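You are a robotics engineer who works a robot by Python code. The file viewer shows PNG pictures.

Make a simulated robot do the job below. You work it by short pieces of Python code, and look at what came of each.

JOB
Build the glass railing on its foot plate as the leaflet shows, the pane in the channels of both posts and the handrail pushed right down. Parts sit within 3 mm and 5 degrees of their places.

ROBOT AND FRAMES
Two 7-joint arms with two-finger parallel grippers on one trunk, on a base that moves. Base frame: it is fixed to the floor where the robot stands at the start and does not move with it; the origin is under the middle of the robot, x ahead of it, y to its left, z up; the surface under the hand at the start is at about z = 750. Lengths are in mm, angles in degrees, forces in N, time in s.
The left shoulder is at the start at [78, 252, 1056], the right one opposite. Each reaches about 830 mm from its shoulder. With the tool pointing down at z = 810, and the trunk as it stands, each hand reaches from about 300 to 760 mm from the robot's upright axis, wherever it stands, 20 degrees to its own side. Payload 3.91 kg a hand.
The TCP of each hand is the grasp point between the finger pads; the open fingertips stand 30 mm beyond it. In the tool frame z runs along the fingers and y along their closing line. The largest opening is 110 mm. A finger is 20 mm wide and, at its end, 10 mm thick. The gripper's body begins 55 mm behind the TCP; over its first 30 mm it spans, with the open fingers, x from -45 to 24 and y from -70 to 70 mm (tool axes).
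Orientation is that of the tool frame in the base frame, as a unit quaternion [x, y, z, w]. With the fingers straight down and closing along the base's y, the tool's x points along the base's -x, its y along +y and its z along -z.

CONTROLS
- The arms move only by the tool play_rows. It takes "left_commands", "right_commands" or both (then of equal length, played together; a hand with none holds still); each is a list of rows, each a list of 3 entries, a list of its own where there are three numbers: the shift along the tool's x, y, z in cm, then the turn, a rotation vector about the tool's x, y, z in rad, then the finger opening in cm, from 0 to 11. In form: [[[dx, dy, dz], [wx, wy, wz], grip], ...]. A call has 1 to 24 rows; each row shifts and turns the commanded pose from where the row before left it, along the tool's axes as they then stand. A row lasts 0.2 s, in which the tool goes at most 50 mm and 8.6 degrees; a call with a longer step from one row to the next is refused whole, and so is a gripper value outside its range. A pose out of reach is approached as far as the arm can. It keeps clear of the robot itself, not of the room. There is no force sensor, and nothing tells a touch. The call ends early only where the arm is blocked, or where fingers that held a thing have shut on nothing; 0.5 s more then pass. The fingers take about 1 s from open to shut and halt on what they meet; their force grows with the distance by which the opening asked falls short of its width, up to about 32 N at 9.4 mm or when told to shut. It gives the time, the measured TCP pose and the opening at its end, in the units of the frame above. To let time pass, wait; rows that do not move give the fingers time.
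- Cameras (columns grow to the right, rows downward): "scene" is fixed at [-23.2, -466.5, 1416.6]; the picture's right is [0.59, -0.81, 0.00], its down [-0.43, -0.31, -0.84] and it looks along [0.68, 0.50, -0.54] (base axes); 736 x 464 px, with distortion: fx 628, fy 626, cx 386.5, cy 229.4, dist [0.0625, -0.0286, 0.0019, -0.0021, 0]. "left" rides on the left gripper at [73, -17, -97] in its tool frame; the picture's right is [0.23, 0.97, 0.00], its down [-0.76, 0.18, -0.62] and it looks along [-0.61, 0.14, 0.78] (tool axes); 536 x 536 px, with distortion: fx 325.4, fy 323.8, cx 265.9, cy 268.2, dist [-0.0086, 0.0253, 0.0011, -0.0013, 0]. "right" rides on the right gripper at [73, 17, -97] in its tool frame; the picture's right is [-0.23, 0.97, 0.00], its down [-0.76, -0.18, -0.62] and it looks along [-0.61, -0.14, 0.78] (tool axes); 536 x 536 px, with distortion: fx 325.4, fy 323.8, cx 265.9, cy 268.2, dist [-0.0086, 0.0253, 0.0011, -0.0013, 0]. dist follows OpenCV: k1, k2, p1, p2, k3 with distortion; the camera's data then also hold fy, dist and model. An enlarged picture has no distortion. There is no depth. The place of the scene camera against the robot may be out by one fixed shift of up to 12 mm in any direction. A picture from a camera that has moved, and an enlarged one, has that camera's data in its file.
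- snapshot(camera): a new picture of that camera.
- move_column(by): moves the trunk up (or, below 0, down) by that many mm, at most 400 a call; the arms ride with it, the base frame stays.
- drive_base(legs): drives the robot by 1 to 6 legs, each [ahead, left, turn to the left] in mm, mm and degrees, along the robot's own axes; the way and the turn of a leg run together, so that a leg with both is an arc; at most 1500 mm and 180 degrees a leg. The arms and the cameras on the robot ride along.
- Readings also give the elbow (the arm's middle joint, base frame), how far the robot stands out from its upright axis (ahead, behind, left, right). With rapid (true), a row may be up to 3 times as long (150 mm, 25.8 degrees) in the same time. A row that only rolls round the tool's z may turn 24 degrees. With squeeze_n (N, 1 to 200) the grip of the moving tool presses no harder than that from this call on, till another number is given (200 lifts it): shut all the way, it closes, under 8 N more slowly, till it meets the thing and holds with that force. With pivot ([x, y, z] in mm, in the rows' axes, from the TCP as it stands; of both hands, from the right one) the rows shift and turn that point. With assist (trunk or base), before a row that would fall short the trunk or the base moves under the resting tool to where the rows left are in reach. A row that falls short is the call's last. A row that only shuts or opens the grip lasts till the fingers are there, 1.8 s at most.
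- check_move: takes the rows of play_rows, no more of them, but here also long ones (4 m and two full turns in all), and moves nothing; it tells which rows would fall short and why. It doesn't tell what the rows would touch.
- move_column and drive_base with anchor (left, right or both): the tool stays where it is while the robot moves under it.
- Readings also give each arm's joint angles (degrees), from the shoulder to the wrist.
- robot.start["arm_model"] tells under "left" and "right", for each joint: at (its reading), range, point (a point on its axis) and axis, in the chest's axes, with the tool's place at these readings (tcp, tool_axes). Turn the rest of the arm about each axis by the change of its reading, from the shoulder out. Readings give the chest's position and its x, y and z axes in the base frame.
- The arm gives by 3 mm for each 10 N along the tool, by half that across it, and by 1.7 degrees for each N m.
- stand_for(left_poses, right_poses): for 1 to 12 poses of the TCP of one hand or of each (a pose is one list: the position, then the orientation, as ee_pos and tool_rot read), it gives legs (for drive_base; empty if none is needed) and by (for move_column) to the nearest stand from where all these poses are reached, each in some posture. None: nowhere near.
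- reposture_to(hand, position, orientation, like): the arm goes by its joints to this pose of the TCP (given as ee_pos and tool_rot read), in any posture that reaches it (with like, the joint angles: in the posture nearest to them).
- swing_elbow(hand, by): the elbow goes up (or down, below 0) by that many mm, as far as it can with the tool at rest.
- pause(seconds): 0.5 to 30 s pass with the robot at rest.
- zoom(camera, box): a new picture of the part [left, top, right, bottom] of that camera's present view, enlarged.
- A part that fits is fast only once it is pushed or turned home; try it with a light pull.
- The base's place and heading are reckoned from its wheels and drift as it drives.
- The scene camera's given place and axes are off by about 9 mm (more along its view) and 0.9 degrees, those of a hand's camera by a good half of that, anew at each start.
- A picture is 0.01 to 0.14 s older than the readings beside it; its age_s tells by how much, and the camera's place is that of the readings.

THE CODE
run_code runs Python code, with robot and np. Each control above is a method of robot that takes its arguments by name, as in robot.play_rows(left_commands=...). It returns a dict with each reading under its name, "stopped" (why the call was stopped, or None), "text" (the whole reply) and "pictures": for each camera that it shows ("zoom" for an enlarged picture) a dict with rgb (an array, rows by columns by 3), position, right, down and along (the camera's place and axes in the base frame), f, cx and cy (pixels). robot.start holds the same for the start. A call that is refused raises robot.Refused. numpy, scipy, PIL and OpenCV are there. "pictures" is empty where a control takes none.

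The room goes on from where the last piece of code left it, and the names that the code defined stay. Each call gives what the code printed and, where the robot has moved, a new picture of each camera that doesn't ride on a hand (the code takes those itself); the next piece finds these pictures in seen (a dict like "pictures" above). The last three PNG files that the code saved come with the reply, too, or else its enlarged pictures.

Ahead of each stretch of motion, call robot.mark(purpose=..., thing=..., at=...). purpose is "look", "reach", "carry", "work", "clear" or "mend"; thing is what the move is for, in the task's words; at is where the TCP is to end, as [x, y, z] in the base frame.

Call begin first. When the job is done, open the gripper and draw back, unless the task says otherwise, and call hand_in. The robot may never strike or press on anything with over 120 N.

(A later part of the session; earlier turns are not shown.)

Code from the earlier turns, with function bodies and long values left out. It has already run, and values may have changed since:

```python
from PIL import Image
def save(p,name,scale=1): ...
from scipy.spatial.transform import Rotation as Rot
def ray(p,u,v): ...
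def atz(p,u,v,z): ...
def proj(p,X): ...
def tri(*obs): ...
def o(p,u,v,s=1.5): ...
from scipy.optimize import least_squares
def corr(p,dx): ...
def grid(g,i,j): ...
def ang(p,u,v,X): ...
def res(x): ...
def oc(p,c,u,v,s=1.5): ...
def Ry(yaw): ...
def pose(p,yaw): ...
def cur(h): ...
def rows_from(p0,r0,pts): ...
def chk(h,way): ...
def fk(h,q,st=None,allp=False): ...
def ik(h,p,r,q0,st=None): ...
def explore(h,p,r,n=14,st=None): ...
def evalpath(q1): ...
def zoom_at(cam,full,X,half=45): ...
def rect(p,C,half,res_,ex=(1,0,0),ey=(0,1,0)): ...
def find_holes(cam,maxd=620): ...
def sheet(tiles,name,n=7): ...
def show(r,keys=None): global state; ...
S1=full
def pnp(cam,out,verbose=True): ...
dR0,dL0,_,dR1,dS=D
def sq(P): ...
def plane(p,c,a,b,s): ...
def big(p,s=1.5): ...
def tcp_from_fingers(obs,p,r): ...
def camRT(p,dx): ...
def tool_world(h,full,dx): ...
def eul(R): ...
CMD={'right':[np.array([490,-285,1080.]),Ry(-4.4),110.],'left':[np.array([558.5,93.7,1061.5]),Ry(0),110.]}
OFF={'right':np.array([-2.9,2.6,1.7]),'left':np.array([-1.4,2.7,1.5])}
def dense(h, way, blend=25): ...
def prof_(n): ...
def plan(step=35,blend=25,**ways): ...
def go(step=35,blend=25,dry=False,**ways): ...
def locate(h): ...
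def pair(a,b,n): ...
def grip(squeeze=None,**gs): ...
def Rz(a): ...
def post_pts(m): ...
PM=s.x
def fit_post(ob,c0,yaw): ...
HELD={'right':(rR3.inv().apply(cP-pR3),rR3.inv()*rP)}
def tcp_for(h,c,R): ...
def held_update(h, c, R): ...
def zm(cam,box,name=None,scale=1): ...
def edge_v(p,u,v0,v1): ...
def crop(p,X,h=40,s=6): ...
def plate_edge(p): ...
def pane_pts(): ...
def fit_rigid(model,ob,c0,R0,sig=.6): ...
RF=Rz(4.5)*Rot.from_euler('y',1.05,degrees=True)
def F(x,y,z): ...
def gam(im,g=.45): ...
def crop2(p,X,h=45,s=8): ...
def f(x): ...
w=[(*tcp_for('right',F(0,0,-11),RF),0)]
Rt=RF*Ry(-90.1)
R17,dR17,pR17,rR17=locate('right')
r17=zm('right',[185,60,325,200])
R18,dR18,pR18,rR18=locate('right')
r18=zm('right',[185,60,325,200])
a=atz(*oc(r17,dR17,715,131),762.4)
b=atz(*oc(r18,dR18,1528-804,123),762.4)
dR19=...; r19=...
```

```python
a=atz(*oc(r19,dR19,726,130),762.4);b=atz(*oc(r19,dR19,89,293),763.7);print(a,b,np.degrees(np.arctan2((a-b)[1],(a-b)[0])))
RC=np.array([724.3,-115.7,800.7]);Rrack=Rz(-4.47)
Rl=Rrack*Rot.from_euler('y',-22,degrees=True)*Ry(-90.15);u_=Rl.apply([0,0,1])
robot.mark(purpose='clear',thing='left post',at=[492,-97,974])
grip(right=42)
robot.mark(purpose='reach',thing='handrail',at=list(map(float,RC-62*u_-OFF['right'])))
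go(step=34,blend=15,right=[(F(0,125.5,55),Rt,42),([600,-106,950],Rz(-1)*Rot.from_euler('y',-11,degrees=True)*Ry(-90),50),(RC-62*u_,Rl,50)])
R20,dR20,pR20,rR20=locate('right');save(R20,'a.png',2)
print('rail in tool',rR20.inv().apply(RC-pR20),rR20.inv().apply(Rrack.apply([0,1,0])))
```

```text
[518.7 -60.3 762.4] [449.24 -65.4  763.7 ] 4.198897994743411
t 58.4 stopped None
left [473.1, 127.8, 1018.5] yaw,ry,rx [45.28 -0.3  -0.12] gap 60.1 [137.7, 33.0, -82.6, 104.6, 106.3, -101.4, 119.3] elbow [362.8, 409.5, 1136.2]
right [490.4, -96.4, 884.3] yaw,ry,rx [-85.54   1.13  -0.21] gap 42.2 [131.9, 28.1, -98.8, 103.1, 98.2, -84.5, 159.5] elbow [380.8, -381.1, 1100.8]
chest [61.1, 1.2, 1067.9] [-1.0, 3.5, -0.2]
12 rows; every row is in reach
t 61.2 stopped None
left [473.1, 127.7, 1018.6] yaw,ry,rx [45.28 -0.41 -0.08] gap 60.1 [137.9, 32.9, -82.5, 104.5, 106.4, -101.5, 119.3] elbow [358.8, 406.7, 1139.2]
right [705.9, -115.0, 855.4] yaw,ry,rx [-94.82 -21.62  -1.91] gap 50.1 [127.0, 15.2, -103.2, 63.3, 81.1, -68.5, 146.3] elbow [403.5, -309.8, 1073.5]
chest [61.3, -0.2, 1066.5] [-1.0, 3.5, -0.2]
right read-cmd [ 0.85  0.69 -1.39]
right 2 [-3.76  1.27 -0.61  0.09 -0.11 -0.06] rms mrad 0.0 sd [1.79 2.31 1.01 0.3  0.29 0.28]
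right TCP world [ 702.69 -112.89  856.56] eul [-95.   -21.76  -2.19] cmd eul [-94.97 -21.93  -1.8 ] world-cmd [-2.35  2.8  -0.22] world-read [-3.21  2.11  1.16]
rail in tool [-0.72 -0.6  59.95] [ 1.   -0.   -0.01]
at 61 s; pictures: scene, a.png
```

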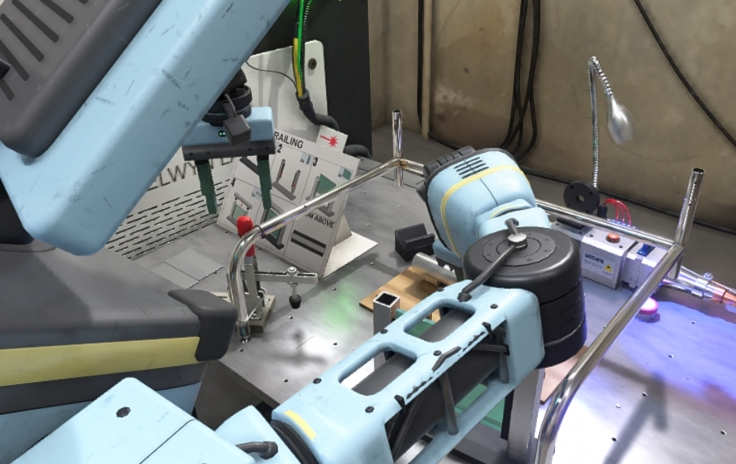

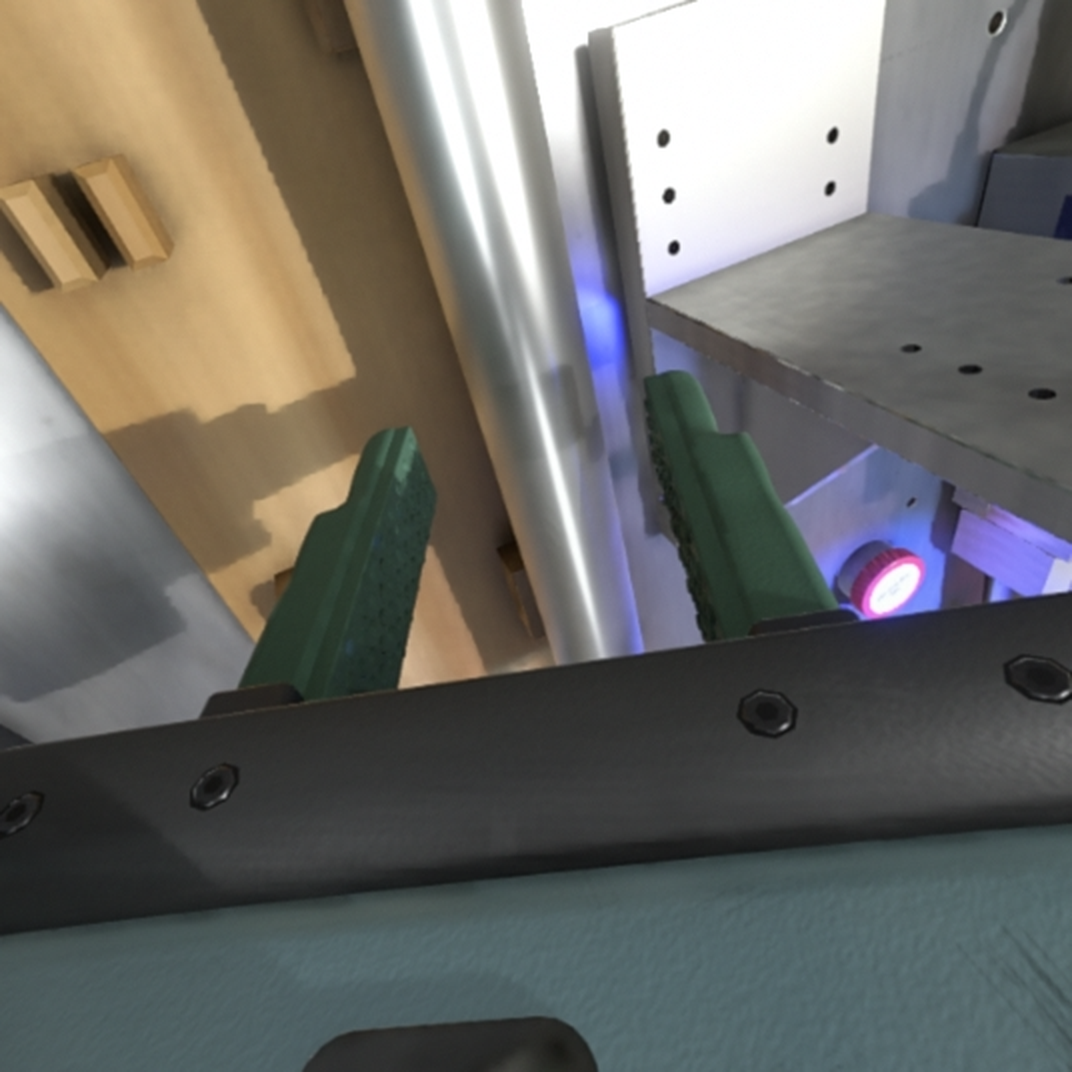

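```python
for uv in[(648,298),(860,394),(1065,487)]:
    o_,d=ray(*oc(R20,dR20,*uv,2));X=o_+d*(-122-o_[1])/d[1];print(X,Rl.inv().apply(X-(RC-8*u_)))
ax=Rrack.apply([0,1,0])
for uv in[(345,5),(440,300),(553,660),(520,5),(578,300),(642,645)]:
    o_,d=ray(*oc(R20,dR20,*uv,2));n=np.cross(ax,d);n/=np.linalg.norm(n);print(round(n@(o_-RC),1),end=' ')
s22=zoom_at('scene',S1,[488,-97,915],38);s22b=zm('scene',[450,360,610,461])
Image.fromarray(np.vstack([big(s22),big(s22b)[:,:1104]])).save('b.png')
```

```text
[ 776.98 -122.    767.69] [-2.08 36.79 58.46]
[ 776.98 -122.    856.49] [ -1.99  70.06 -23.87]
[ 776.69 -122.    899.22] [ -1.97  85.79 -63.6 ]
15.9 16.0 16.9 -15.4 -15.8 -15.3
at 61 s; pictures: b.png
```

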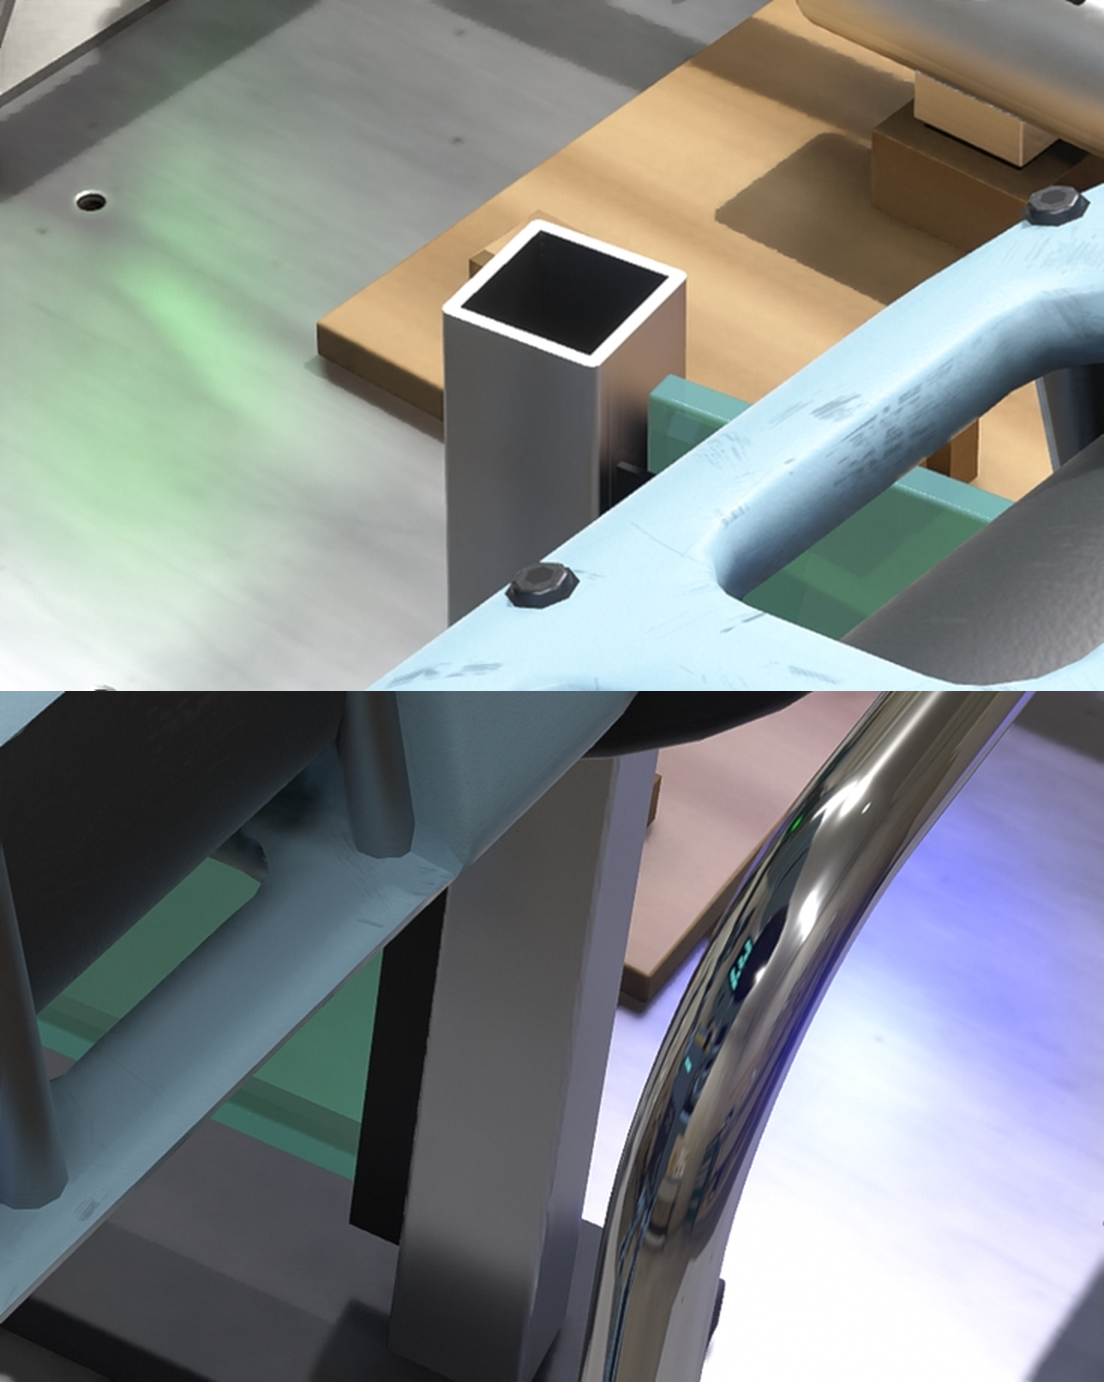

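```python
PL2=sq([atz(*oc(s22,dS,*b),923.6) for b in [(461,307),(541,231),(670,277),(592,356)]]);print('left post',PL2)
print('right post at z 783',atz(*oc(s22b,dS,349,532),783.7)-Rz(4.2-90).apply(post_pts(PM)['bf0'])*[1,1,0])
print('left saddle',[atz(*oc(s22,dS,*b),778.65) for b in[(914,119),(1020,167)]])
OFF['right']=np.array([-2.7,2.5,0.2])
robot.mark(purpose='reach',thing='handrail',at=list(map(float,RC-8*u_-OFF['right'])))
go(step=22,right=[(RC-8*u_,Rl,46)])
grip(right=0)
R21,dR21,pR21,rR21=locate('right');save(R21,'a.png',2)
print('rail in tool',rR21.inv().apply(RC-pR21),rR21.inv().apply(Rrack.apply([0,1,0])))
s23=zoom_at('scene',S1,[732,-20,790],38);save(s23,'b.png',1.5)
```

```text
left post (array([489.59, -97.25, 923.6 ]), np.float64(4.01), np.float64(20.53))
right post at z 783 [ 501.71 -286.98  783.7 ]
left saddle [array([720.73,  -7.65, 778.65]), array([719.26, -31.71, 778.65])]
4 rows; every row is in reach
t 62.5 stopped None
left [473.0, 127.7, 1018.5] yaw,ry,rx [45.28 -0.41 -0.08] gap 60.1 [137.9, 32.9, -82.5, 104.5, 106.3, -101.5, 119.3] elbow [358.8, 406.7, 1139.2]
right [723.8, -116.9, 807.5] yaw,ry,rx [-94.84 -22.05  -1.52] gap 46.7 [121.4, 12.2, -102.9, 55.0, 78.9, -63.9, 142.7] elbow [407.3, -295.0, 1041.1]
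chest [61.2, -0.2, 1066.6] [-1.0, 3.5, -0.2]
right read-cmd [-0.21  1.07 -0.42]
t 63.0 stopped None
left [473.1, 127.7, 1018.5] yaw,ry,rx [45.28 -0.3  -0.12] gap 60.1 [137.9, 32.9, -82.5, 104.5, 106.3, -101.5, 119.3] elbow [358.8, 406.7, 1139.2]
right [723.7, -117.1, 807.3] yaw,ry,rx [-94.84 -22.05  -1.52] gap 31.6 [121.3, 12.2, -102.9, 55.1, 78.9, -63.9, 142.7] elbow [407.3, -295.0, 1041.1]
chest [61.3, -0.2, 1066.6] [-1.0, 3.5, -0.2]
numpy/_core/fromnumeric.py:3860: RuntimeWarning: Mean of empty slice.
  return _methods._mean(a, axis=axis, dtype=dtype,
numpy/_core/_methods.py:144: RuntimeWarning: invalid value encountered in scalar divide
  ret = ret.dtype.type(ret / rcount)
right 0 [-4.2   0.7  -0.8   0.17 -0.16 -0.12] rms mrad nan sd [3.  3.  3.  0.5 0.5 0.5]
right TCP world [ 718.91 -114.89  808.21] eul [-94.9  -22.13  -1.67] cmd eul [-94.97 -21.93  -1.8 ] world-cmd [-5.11  3.08  0.29] world-read [-4.79  2.21  0.91]
rail in tool [-0.41  2.2   9.01] [ 1. -0.  0.]
at 63 s; pictures: scene, a.png, b.png
```

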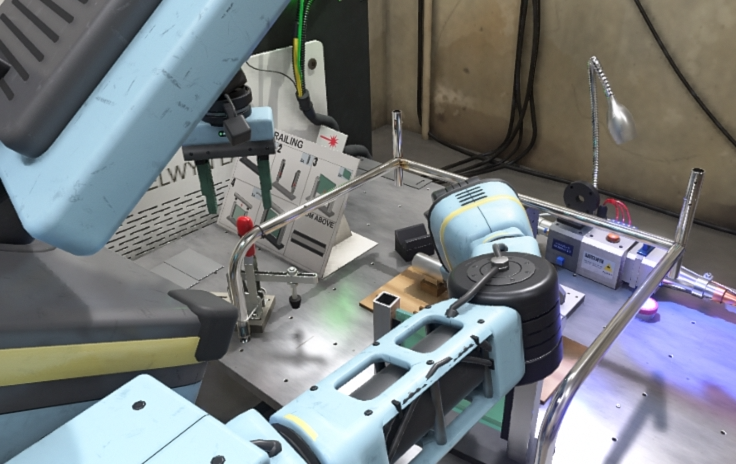

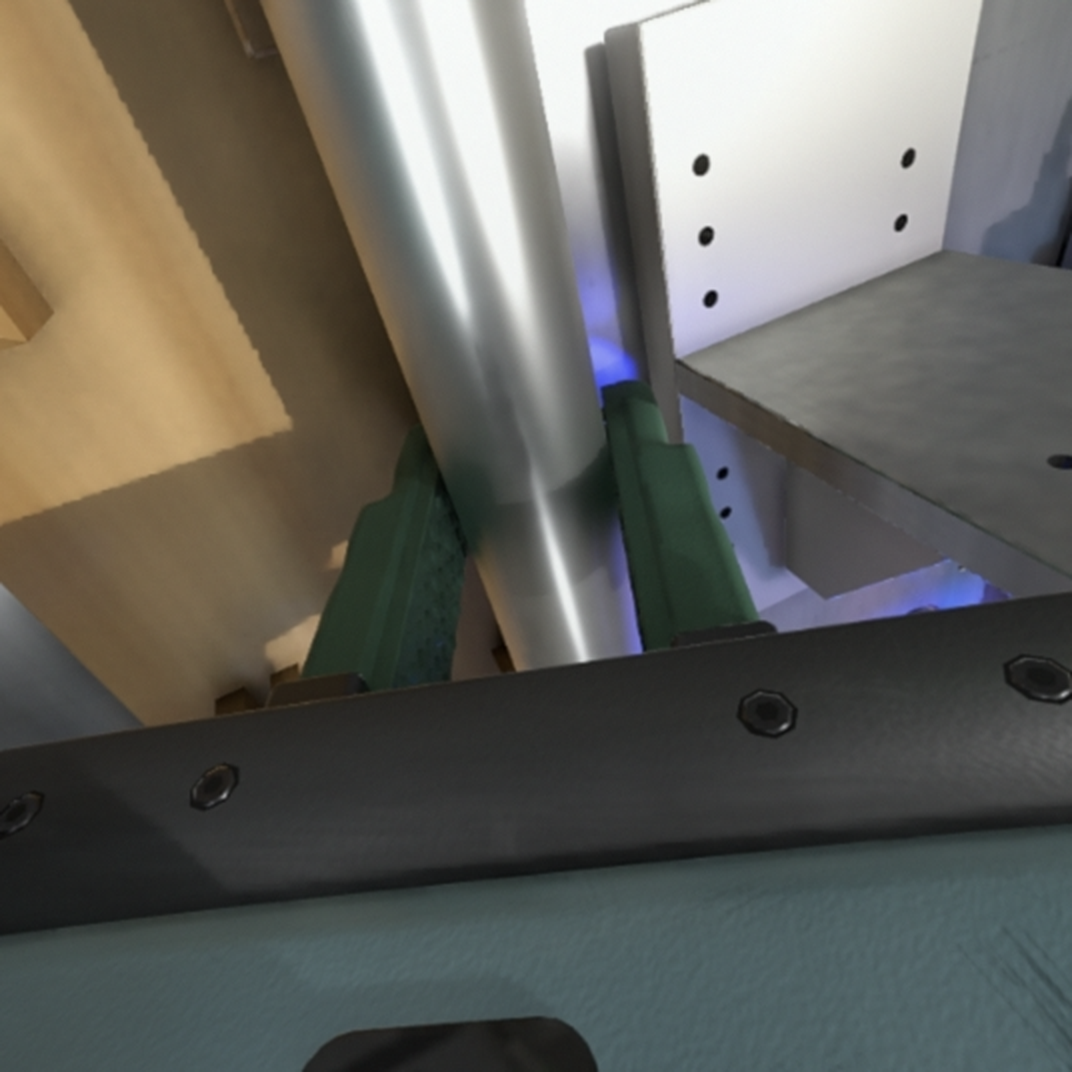

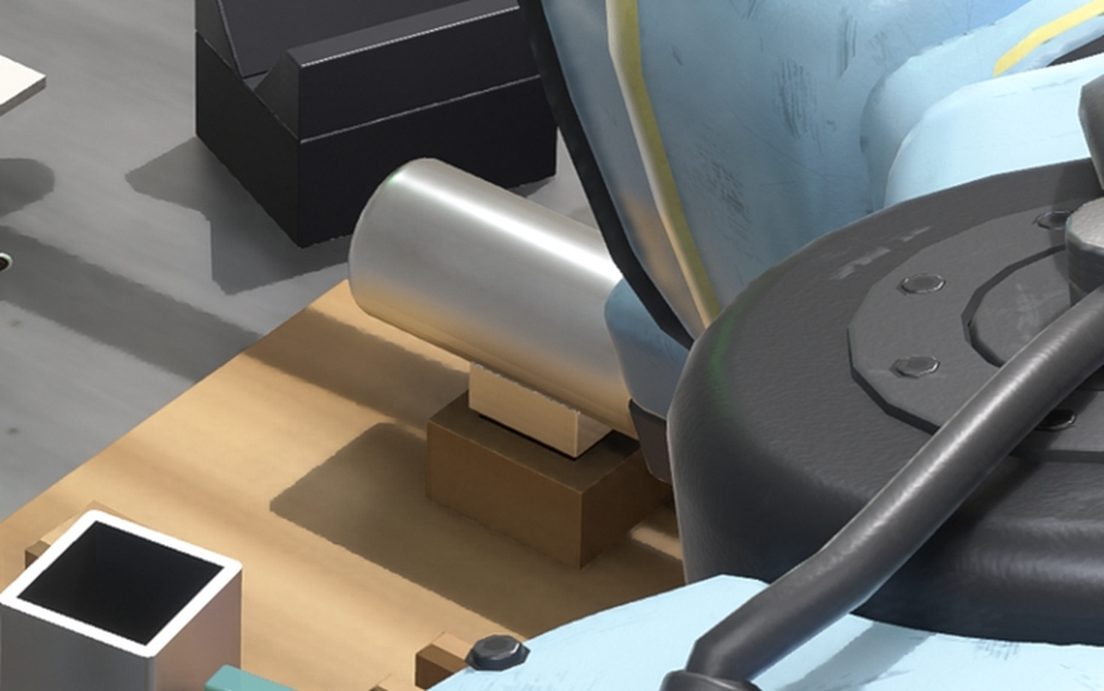

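```python
print('left saddle',[atz(*oc(s23,dS,*b),778.65) for b in[(470,408),(576,457)]])
r21a=zm('right',[120,0,330,210])
OFF['right']=np.array([-3.2,2.6,0.5]);held_update('right',RC,Rrack);print(HELD['right'][0])
MID=np.array([496.93,-192.0,923.6]);RF=Rz(4.4)*Rot.from_euler('y',1.0,degrees=True)
w=[(*tcp_for('right',RC+[0,0,45],Rrack),0),(*tcp_for('right',[590,-165,988],Rz(2)),0),(*tcp_for('right',F(6,0,62),RF),0),(*tcp_for('right',F(0,0,49),RF),0)]
robot.mark(purpose='carry',thing='handrail',at=list(map(float,w[-1][0]-OFF['right'])))
go(step=28,blend=16,right=w)
R22,dR22,pR22,rR22=locate('right');r22a=zm('right',[120,0,330,210]);pair(r21a,r22a,'c.png');save(R22,'a.png',2)
s24=zm('scene',[340,230,600,394],'b.png',2)
```

```text
left saddle [array([721.3 ,  -7.58, 778.65]), array([719.56, -31.87, 778.65])]
[-0.06  0.36  8.47]
15 rows; every row is in reach
t 66.6 stopped None
left [473.3, 127.6, 1018.4] yaw,ry,rx [45.28 -0.3  -0.12] gap 60.1 [137.7, 33.0, -82.6, 104.6, 106.3, -101.4, 119.3] elbow [364.1, 406.2, 1136.5]
right [496.8, -194.1, 979.0] yaw,ry,rx [-85.22 -20.88   1.79] gap 31.5 [145.4, 48.6, -98.3, 120.9, 88.1, -81.8, 158.2] elbow [300.8, -480.0, 1146.2]
chest [61.6, 0.5, 1066.7] [-1.0, 3.5, -0.2]
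right read-cmd [-0.82  0.63 -0.87]
right 10 [-3.72  1.17 -2.43  0.07 -0.15 -0.09] rms mrad 0.081 sd [0.16 0.17 0.07 0.02 0.02 0.01]
right TCP world [ 493.39 -192.11  980.08] eul [-85.32 -20.93   1.67] cmd eul [-85.44 -20.94   1.69] world-cmd [-4.23  2.62  0.21] world-read [-3.41  1.99  1.08]
at 67 s; pictures: scene, c.png, a.png, b.png
```

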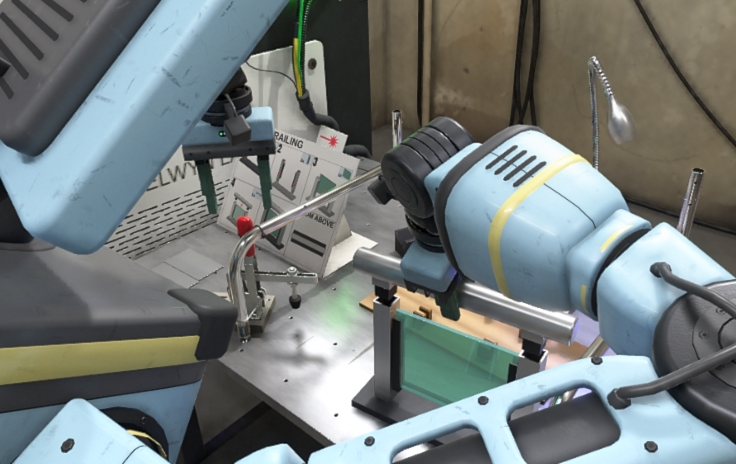

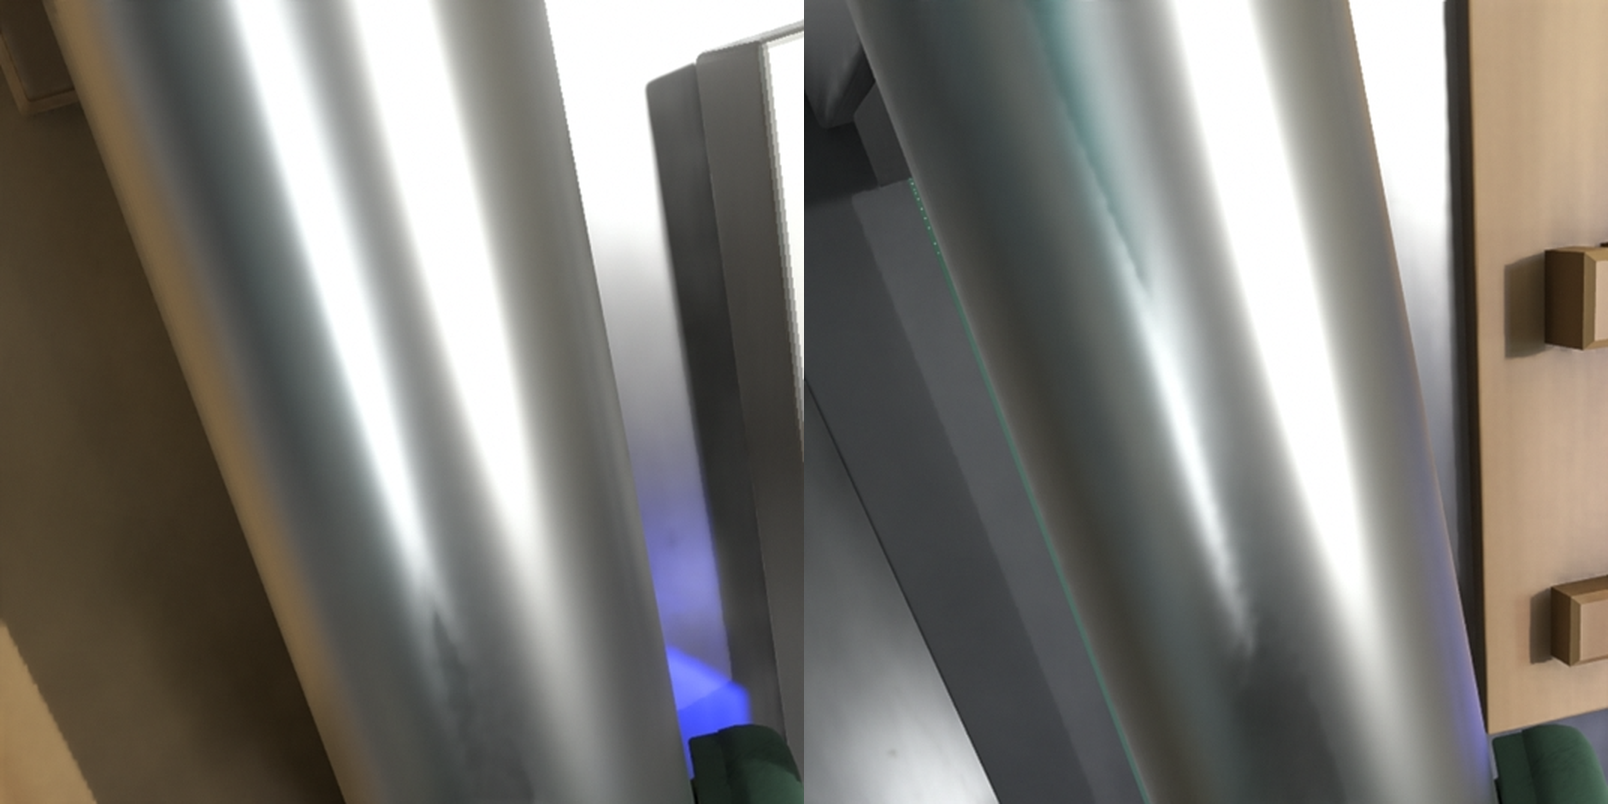

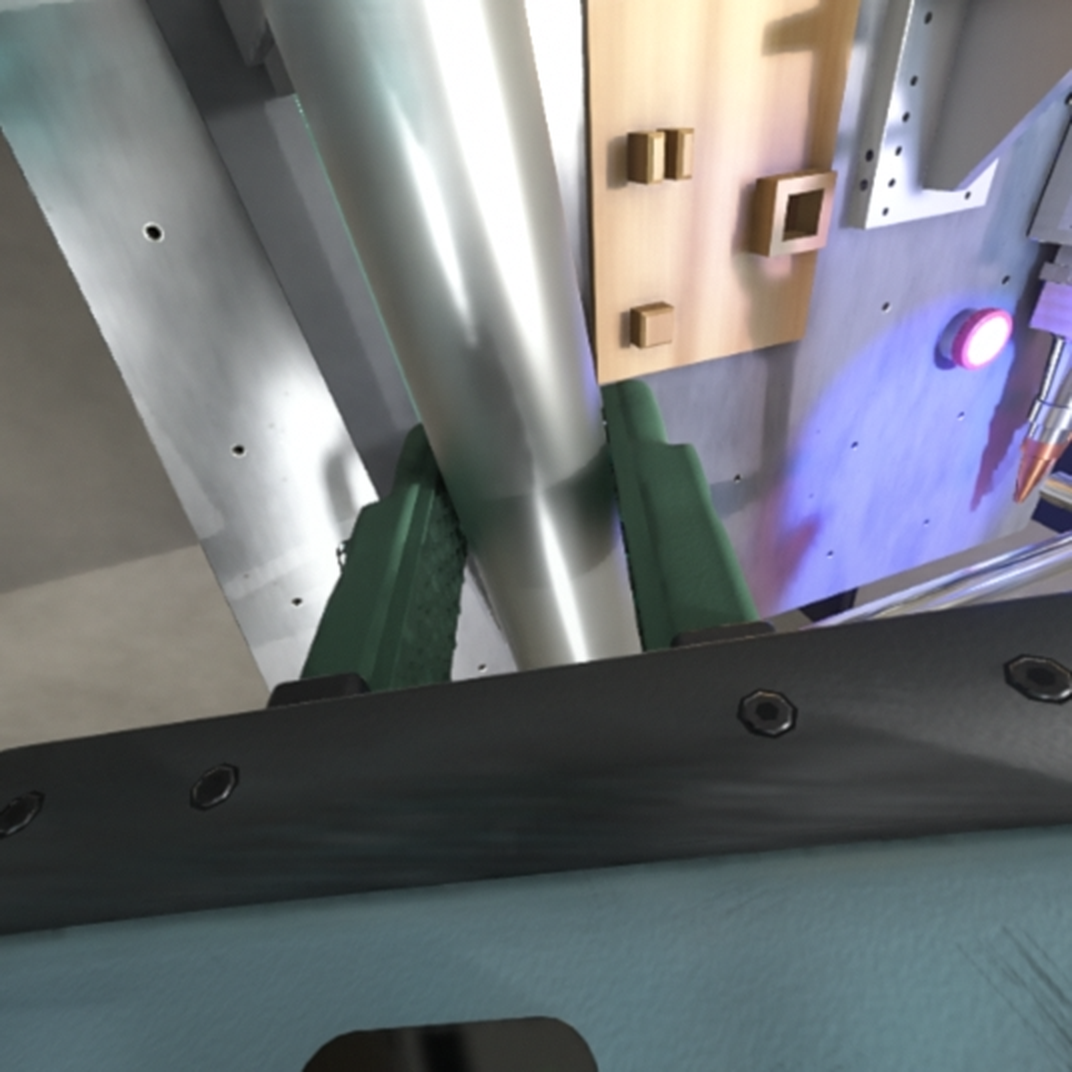

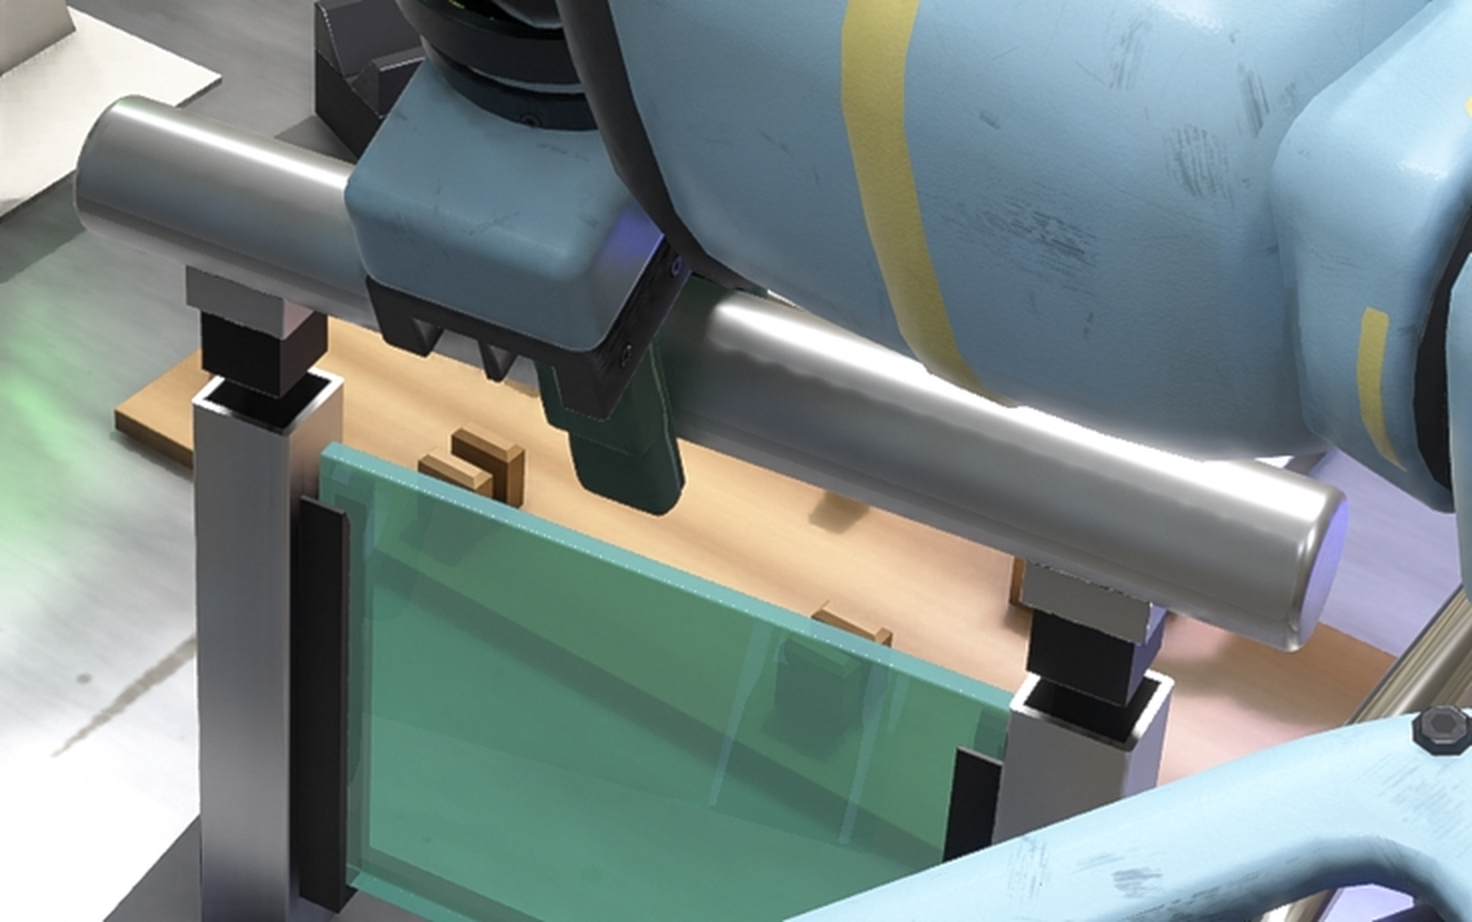

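```python
s25a=zoom_at('scene',S1,[489.6,-97,940],38);s25b=zoom_at('scene',S1,[504.3,-287,940],38)
def mid(p,s=3): return np.array(Image.fromarray(gam(np.asarray(p['rgb']),.7)[80:380,238:498]).resize((260*s,300*s),Image.LANCZOS))
def om(p,u,v): return (corr(p,dS),(u+.5)/3-.5+238,(v+.5)/3-.5+80)
Image.fromarray(np.hstack([mid(s25a),mid(s25b)])).save('a.png')
r22b=zm('right',[230,250,330,350],'b.png',1.5)
```

```text
at 67 s; pictures: a.png, b.png
```

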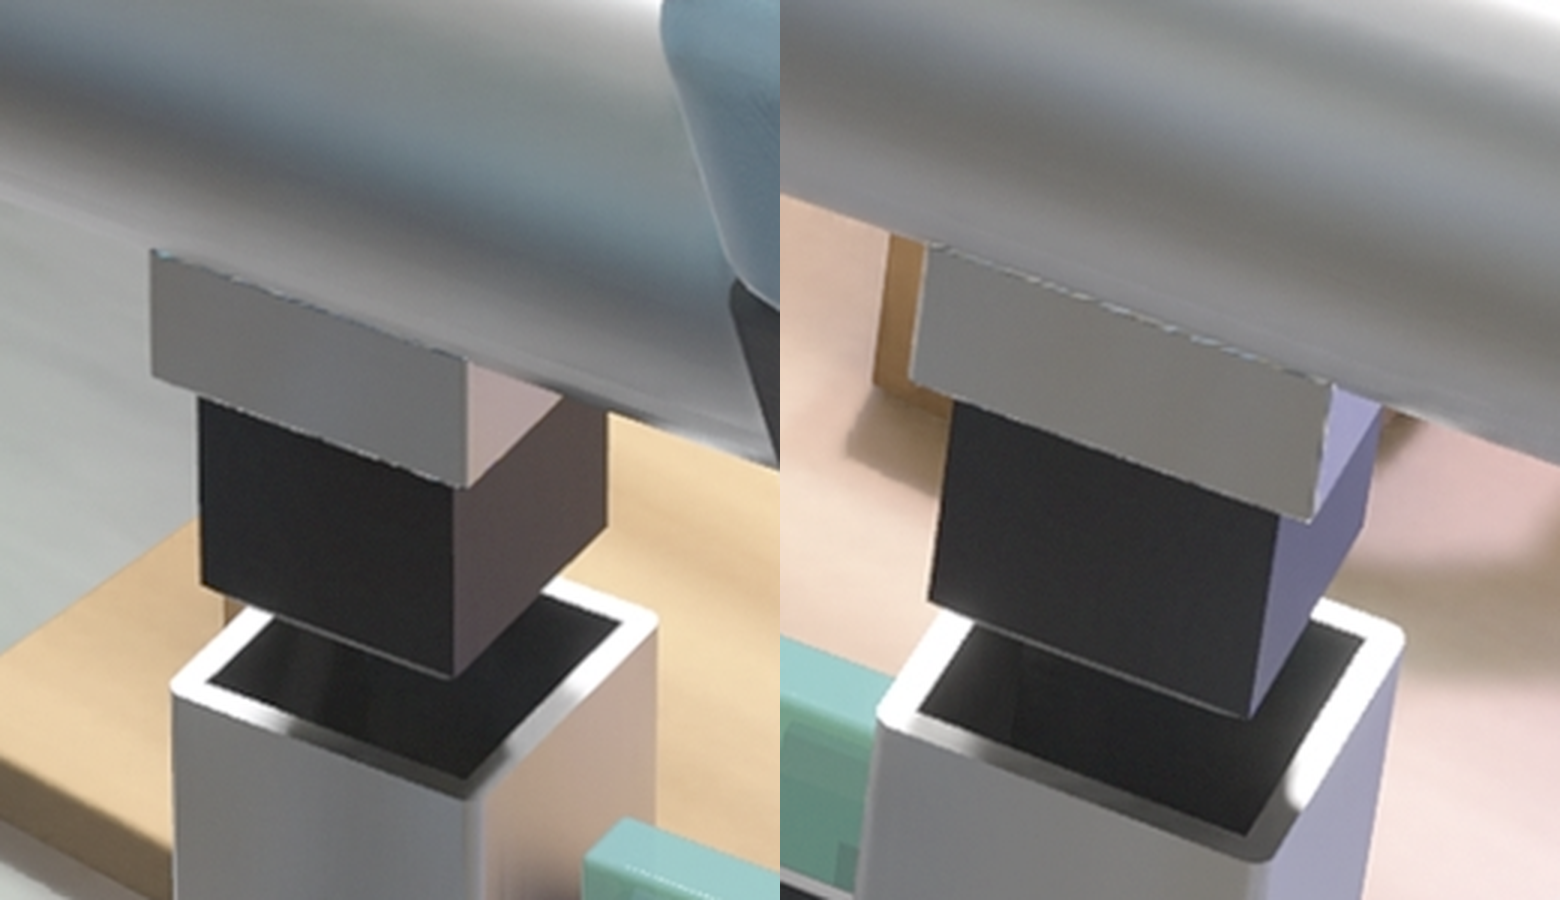

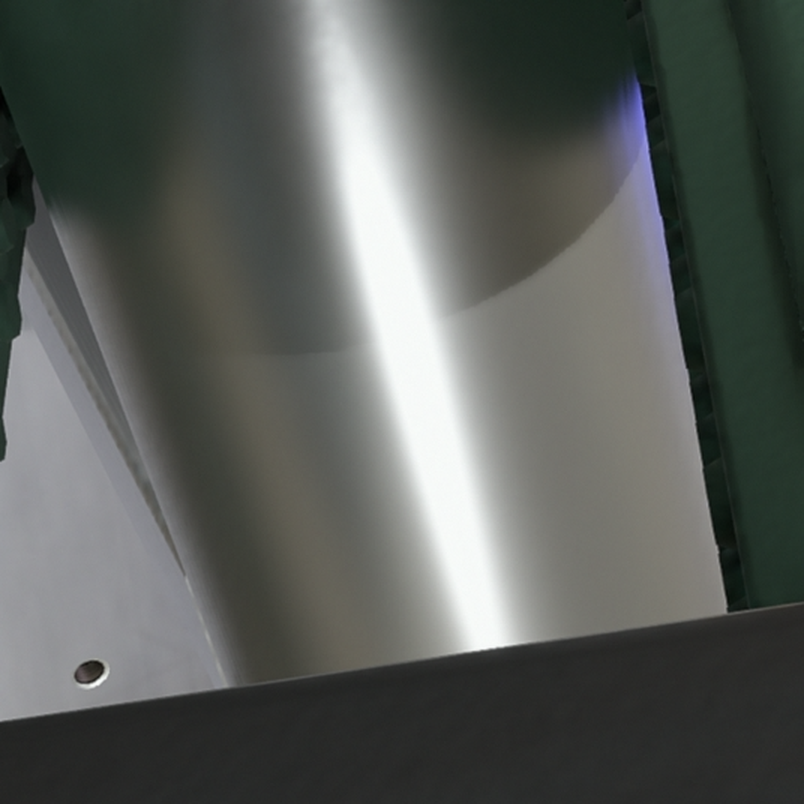

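```python
cs=[(-1,1),(-1,-1),(1,-1)]
PLt=np.mean([atz(*om(s25a,*uv),923.6-c[0]*.19)-Rz(4.3).apply([c[0]*10.4,c[1]*10.4,0]) for uv,c in zip([(208,682),(465,780),(624,623)],cs)],0)
PRt=np.mean([atz(*om(s25b,u-780,v),923.6-c[0]*.19)-Rz(4.3).apply([c[0]*10.4,c[1]*10.4,0]) for (u,v),c in zip([(918,713),(1246,836),(1367,638)],cs)],0)
d=PLt-PRt;print(PLt,PRt,np.linalg.norm(d),np.degrees(np.arctan2(-d[0],d[1])))
sil=[oc(r22a,dR22,u-804,v) for u,v in[(850,5),(995,390),(1145,795),(1350,5),(1420,385),(1480,715)]]+[oc(r22b,dR22,*uv) for uv in[(60,235),(225,680),(660,200),(725,600)]]
def f(x):
    R=Rot.from_rotvec(np.radians(x[3:6]))*RF;c=x[:3];r=[];u=R.apply([0,1,0])
    for ob in sil:
        o_,d=ray(*ob);n=np.cross(u,d);n/=np.linalg.norm(n);r.append((abs(n@(o_-c))-15.95)/.15)
    for P,du,y0,S,Q in((s25a,0,95,[(151,376),(465,489)],[(200,583),(453,675),(608,525)]),(s25b,780,-95,[(911,384),(1311,521)],[(928,599),(1250,714),(1364,525)])):
        for (a,b),k in zip(S,cs): r+=list(ang(*om(P,a-du,b),c+R.apply([k[0]*12.35,y0+k[1]*12.35,-22]))/.15)
        for (a,b),k in zip(Q,cs): r+=list(ang(*om(P,a-du,b),c+R.apply([k[0]*x[6],y0+k[1]*x[6],-x[7]]))/.15)
    return np.r_[r,x[3:6]/1.5]
s=least_squares(f,np.r_[F(0,0,49),0,0,0,10.1,39.5]);print(s.x,s.fun.round(1))
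cH=s.x[:3];rH=Rot.from_rotvec(np.radians(s.x[3:6]))*RF
print('expected from hand',pR22+rR22.apply(HELD['right'][0]))
for y0,P in((95,PLt),(-95,PRt)): print(RF.inv().apply(cH+rH.apply([0,y0,-s.x[7]])-P))
```

```text
[489.63 -97.1  923.66] [ 503.8  -286.84  923.66] 190.26927649486427 4.271024516778969
[ 496.68 -191.55  972.24   -0.26    0.47   -0.18   10.06   39.25] [-1.8 -2.  -0.9 -1.1 -1.1 -1.5 -3.4 -2.9 -3.8 -7.6 -0.   1.5  0.4  1.1
  0.7 -0.6  0.7 -0.3  0.1 -0.1 -1.8 -1.2 -1.2  2.3  0.2 -0.5 -0.2  0.9
  0.3  0.5 -0.2  0.3 -0.1]
expected from hand [ 496.75 -191.91  972.3 ]
[-1.1   0.13  8.94]
[-1.27  0.4   9.68]
at 67 s; pictures: none, as the robot has not moved
```

```python
OFF['right']=pR22-CMD['right'][0]
held_update('right',cH,Rot.from_rotvec(np.radians([-.2,.25,-.15]))*RF)
MID=(PLt+PRt)/2;RF=Rz(4.27)*Rot.from_euler('y',1.0,degrees=True)
w=[(*tcp_for('right',F(0,0,h),RF),0) for h in(45,31)]
robot.mark(purpose='carry',thing='handrail',at=list(map(float,w[-1][0]-OFF['right'])))
go(step=5,blend=1.5,right=w)
R23,dR23,pR23,rR23=locate('right')
s26a=zoom_at('scene',S1,[489.6,-97,940],38);s26b=zoom_at('scene',S1,[504.3,-287,940],38)
Image.fromarray(np.hstack([mid(s26a),mid(s26b)])).save('a.png')
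```

```text
6 rows; every row is in reach
t 68.1 stopped None
left [473.3, 127.5, 1018.4] yaw,ry,rx [45.28 -0.3  -0.12] gap 60.1 [137.7, 33.0, -82.6, 104.6, 106.3, -101.4, 119.3] elbow [364.1, 406.2, 1136.5]
right [497.4, -194.5, 962.3] yaw,ry,rx [-85.43 -21.21   1.93] gap 31.5 [143.4, 48.9, -99.2, 122.0, 85.2, -80.4, 159.5] elbow [308.2, -482.9, 1142.0]
chest [61.5, 0.4, 1066.7] [-1.0, 3.5, -0.2]
right read-cmd [-0.76  0.64  0.02]
right 9 [-2.61  0.7  -1.68  0.1  -0.11 -0.05] rms mrad 0.087 sd [0.15 0.16 0.07 0.02 0.02 0.01]
right TCP world [ 493.88 -192.02  962.38] eul [-85.38 -21.25   1.8 ] cmd eul [-85.41 -21.18   1.9 ] world-cmd [-4.27  3.11  0.11] world-read [-3.52  2.48  0.08]
at 68 s; pictures: scene, a.png
```

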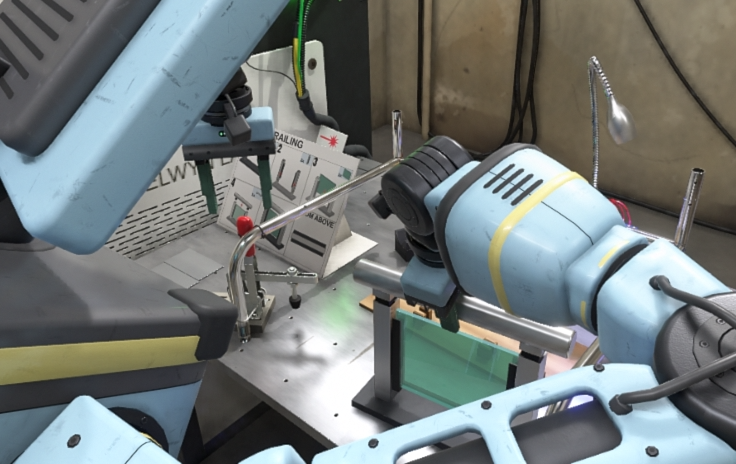

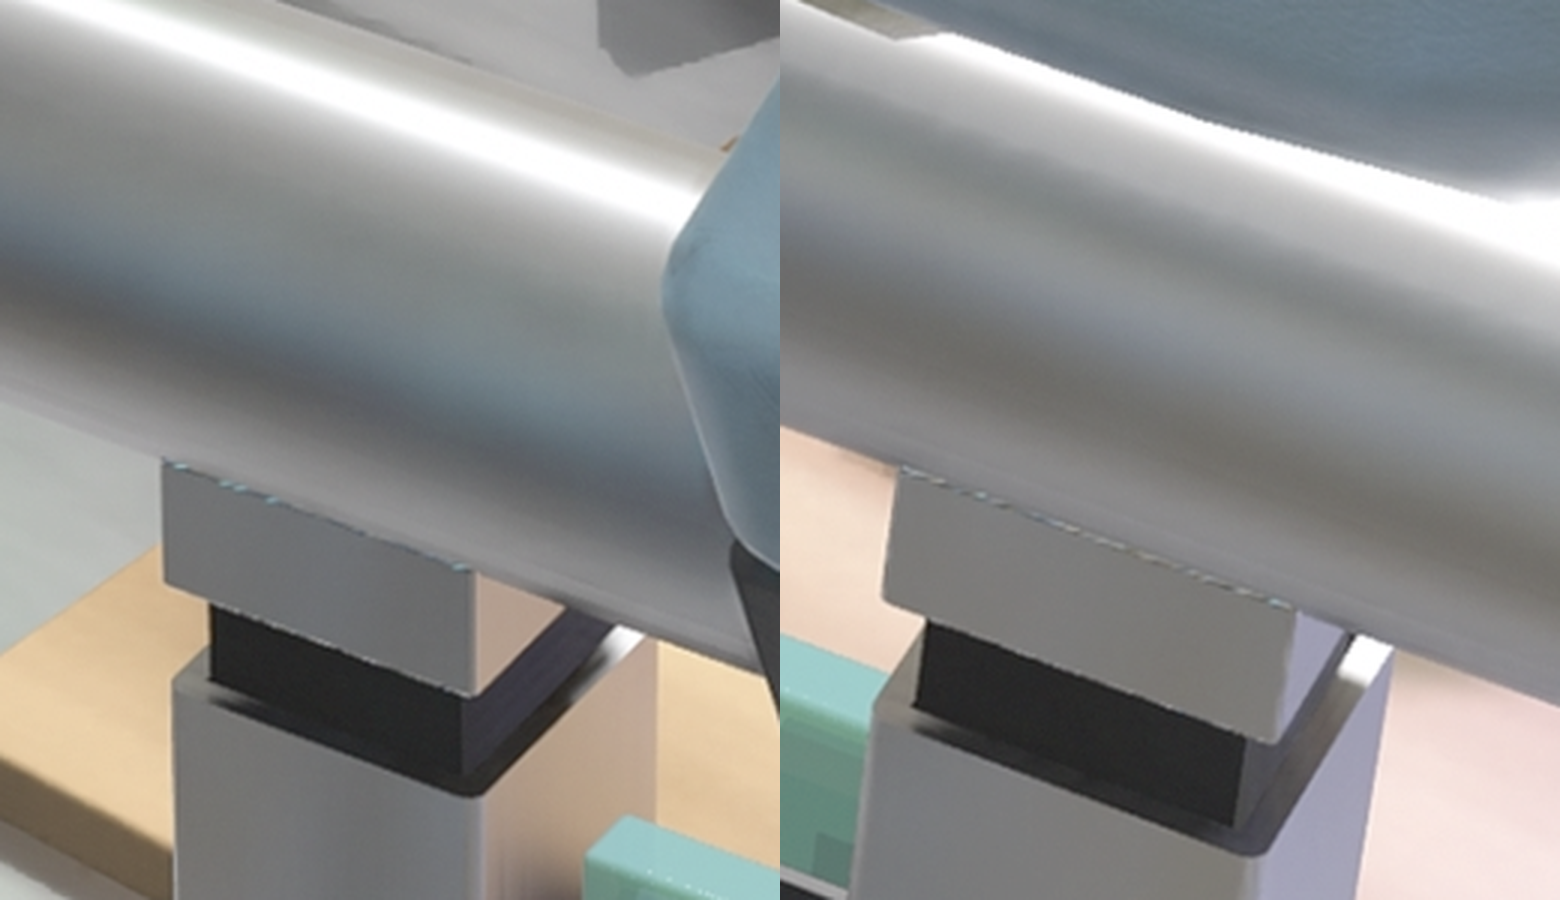

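```python
OFF['right']=np.array([-4.25,2.9,.15])
w=[(*tcp_for('right',F(0,0,22),RF),0),(*tcp_for('right',F(1.3,0,13.5),RF),0)]
robot.mark(purpose='work',thing='handrail',at=list(map(float,w[-1][0]-OFF['right'])))
go(step=4,blend=1.5,right=w)
R24,dR24,pR24,rR24=locate('right');r24a=zm('right',[120,0,330,210]);pair(r22a,r24a,'c.png')
print('rail axis height over post tops',(pR24+rR24.apply(HELD['right'][0])-MID))
s27a=zoom_at('scene',S1,[489.6,-97,940],38);s27b=zoom_at('scene',S1,[504.3,-287,940],38)
Image.fromarray(np.hstack([mid(s27a),mid(s27b)])).save('a.png')
```

```text
7 rows; every row is in reach
t 70.0 stopped None
left [471.3, 128.7, 1017.9] yaw,ry,rx [45.28 -0.34 -0.23] gap 60.1 [137.7, 33.0, -82.6, 104.6, 106.2, -101.4, 119.3] elbow [364.1, 406.2, 1136.5]
right [497.8, -194.4, 951.6] yaw,ry,rx [-85.24 -21.72   1.99] gap 31.5 [142.1, 49.1, -99.5, 122.4, 83.3, -79.6, 159.9] elbow [307.6, -485.4, 1134.2]
chest [60.4, -0.4, 1069.3] [-1.0, 3.5, -0.2]
right read-cmd [-1.37  0.94  6.78]
right 9 [-3.46  1.44 -2.64  0.12 -0.22 -0.03] rms mrad 0.072 sd [0.14 0.15 0.06 0.02 0.02 0.01]
right TCP world [ 494.69 -192.43  953.84] eul [-85.37 -21.75   1.86] cmd eul [-85.41 -21.18   1.9 ] world-cmd [-4.48  2.91  9.02] world-read [-3.11  1.97  2.24]
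rail axis height over post tops [ 1.38  0.12 22.38]
at 70 s; pictures: scene, c.png, a.png
```

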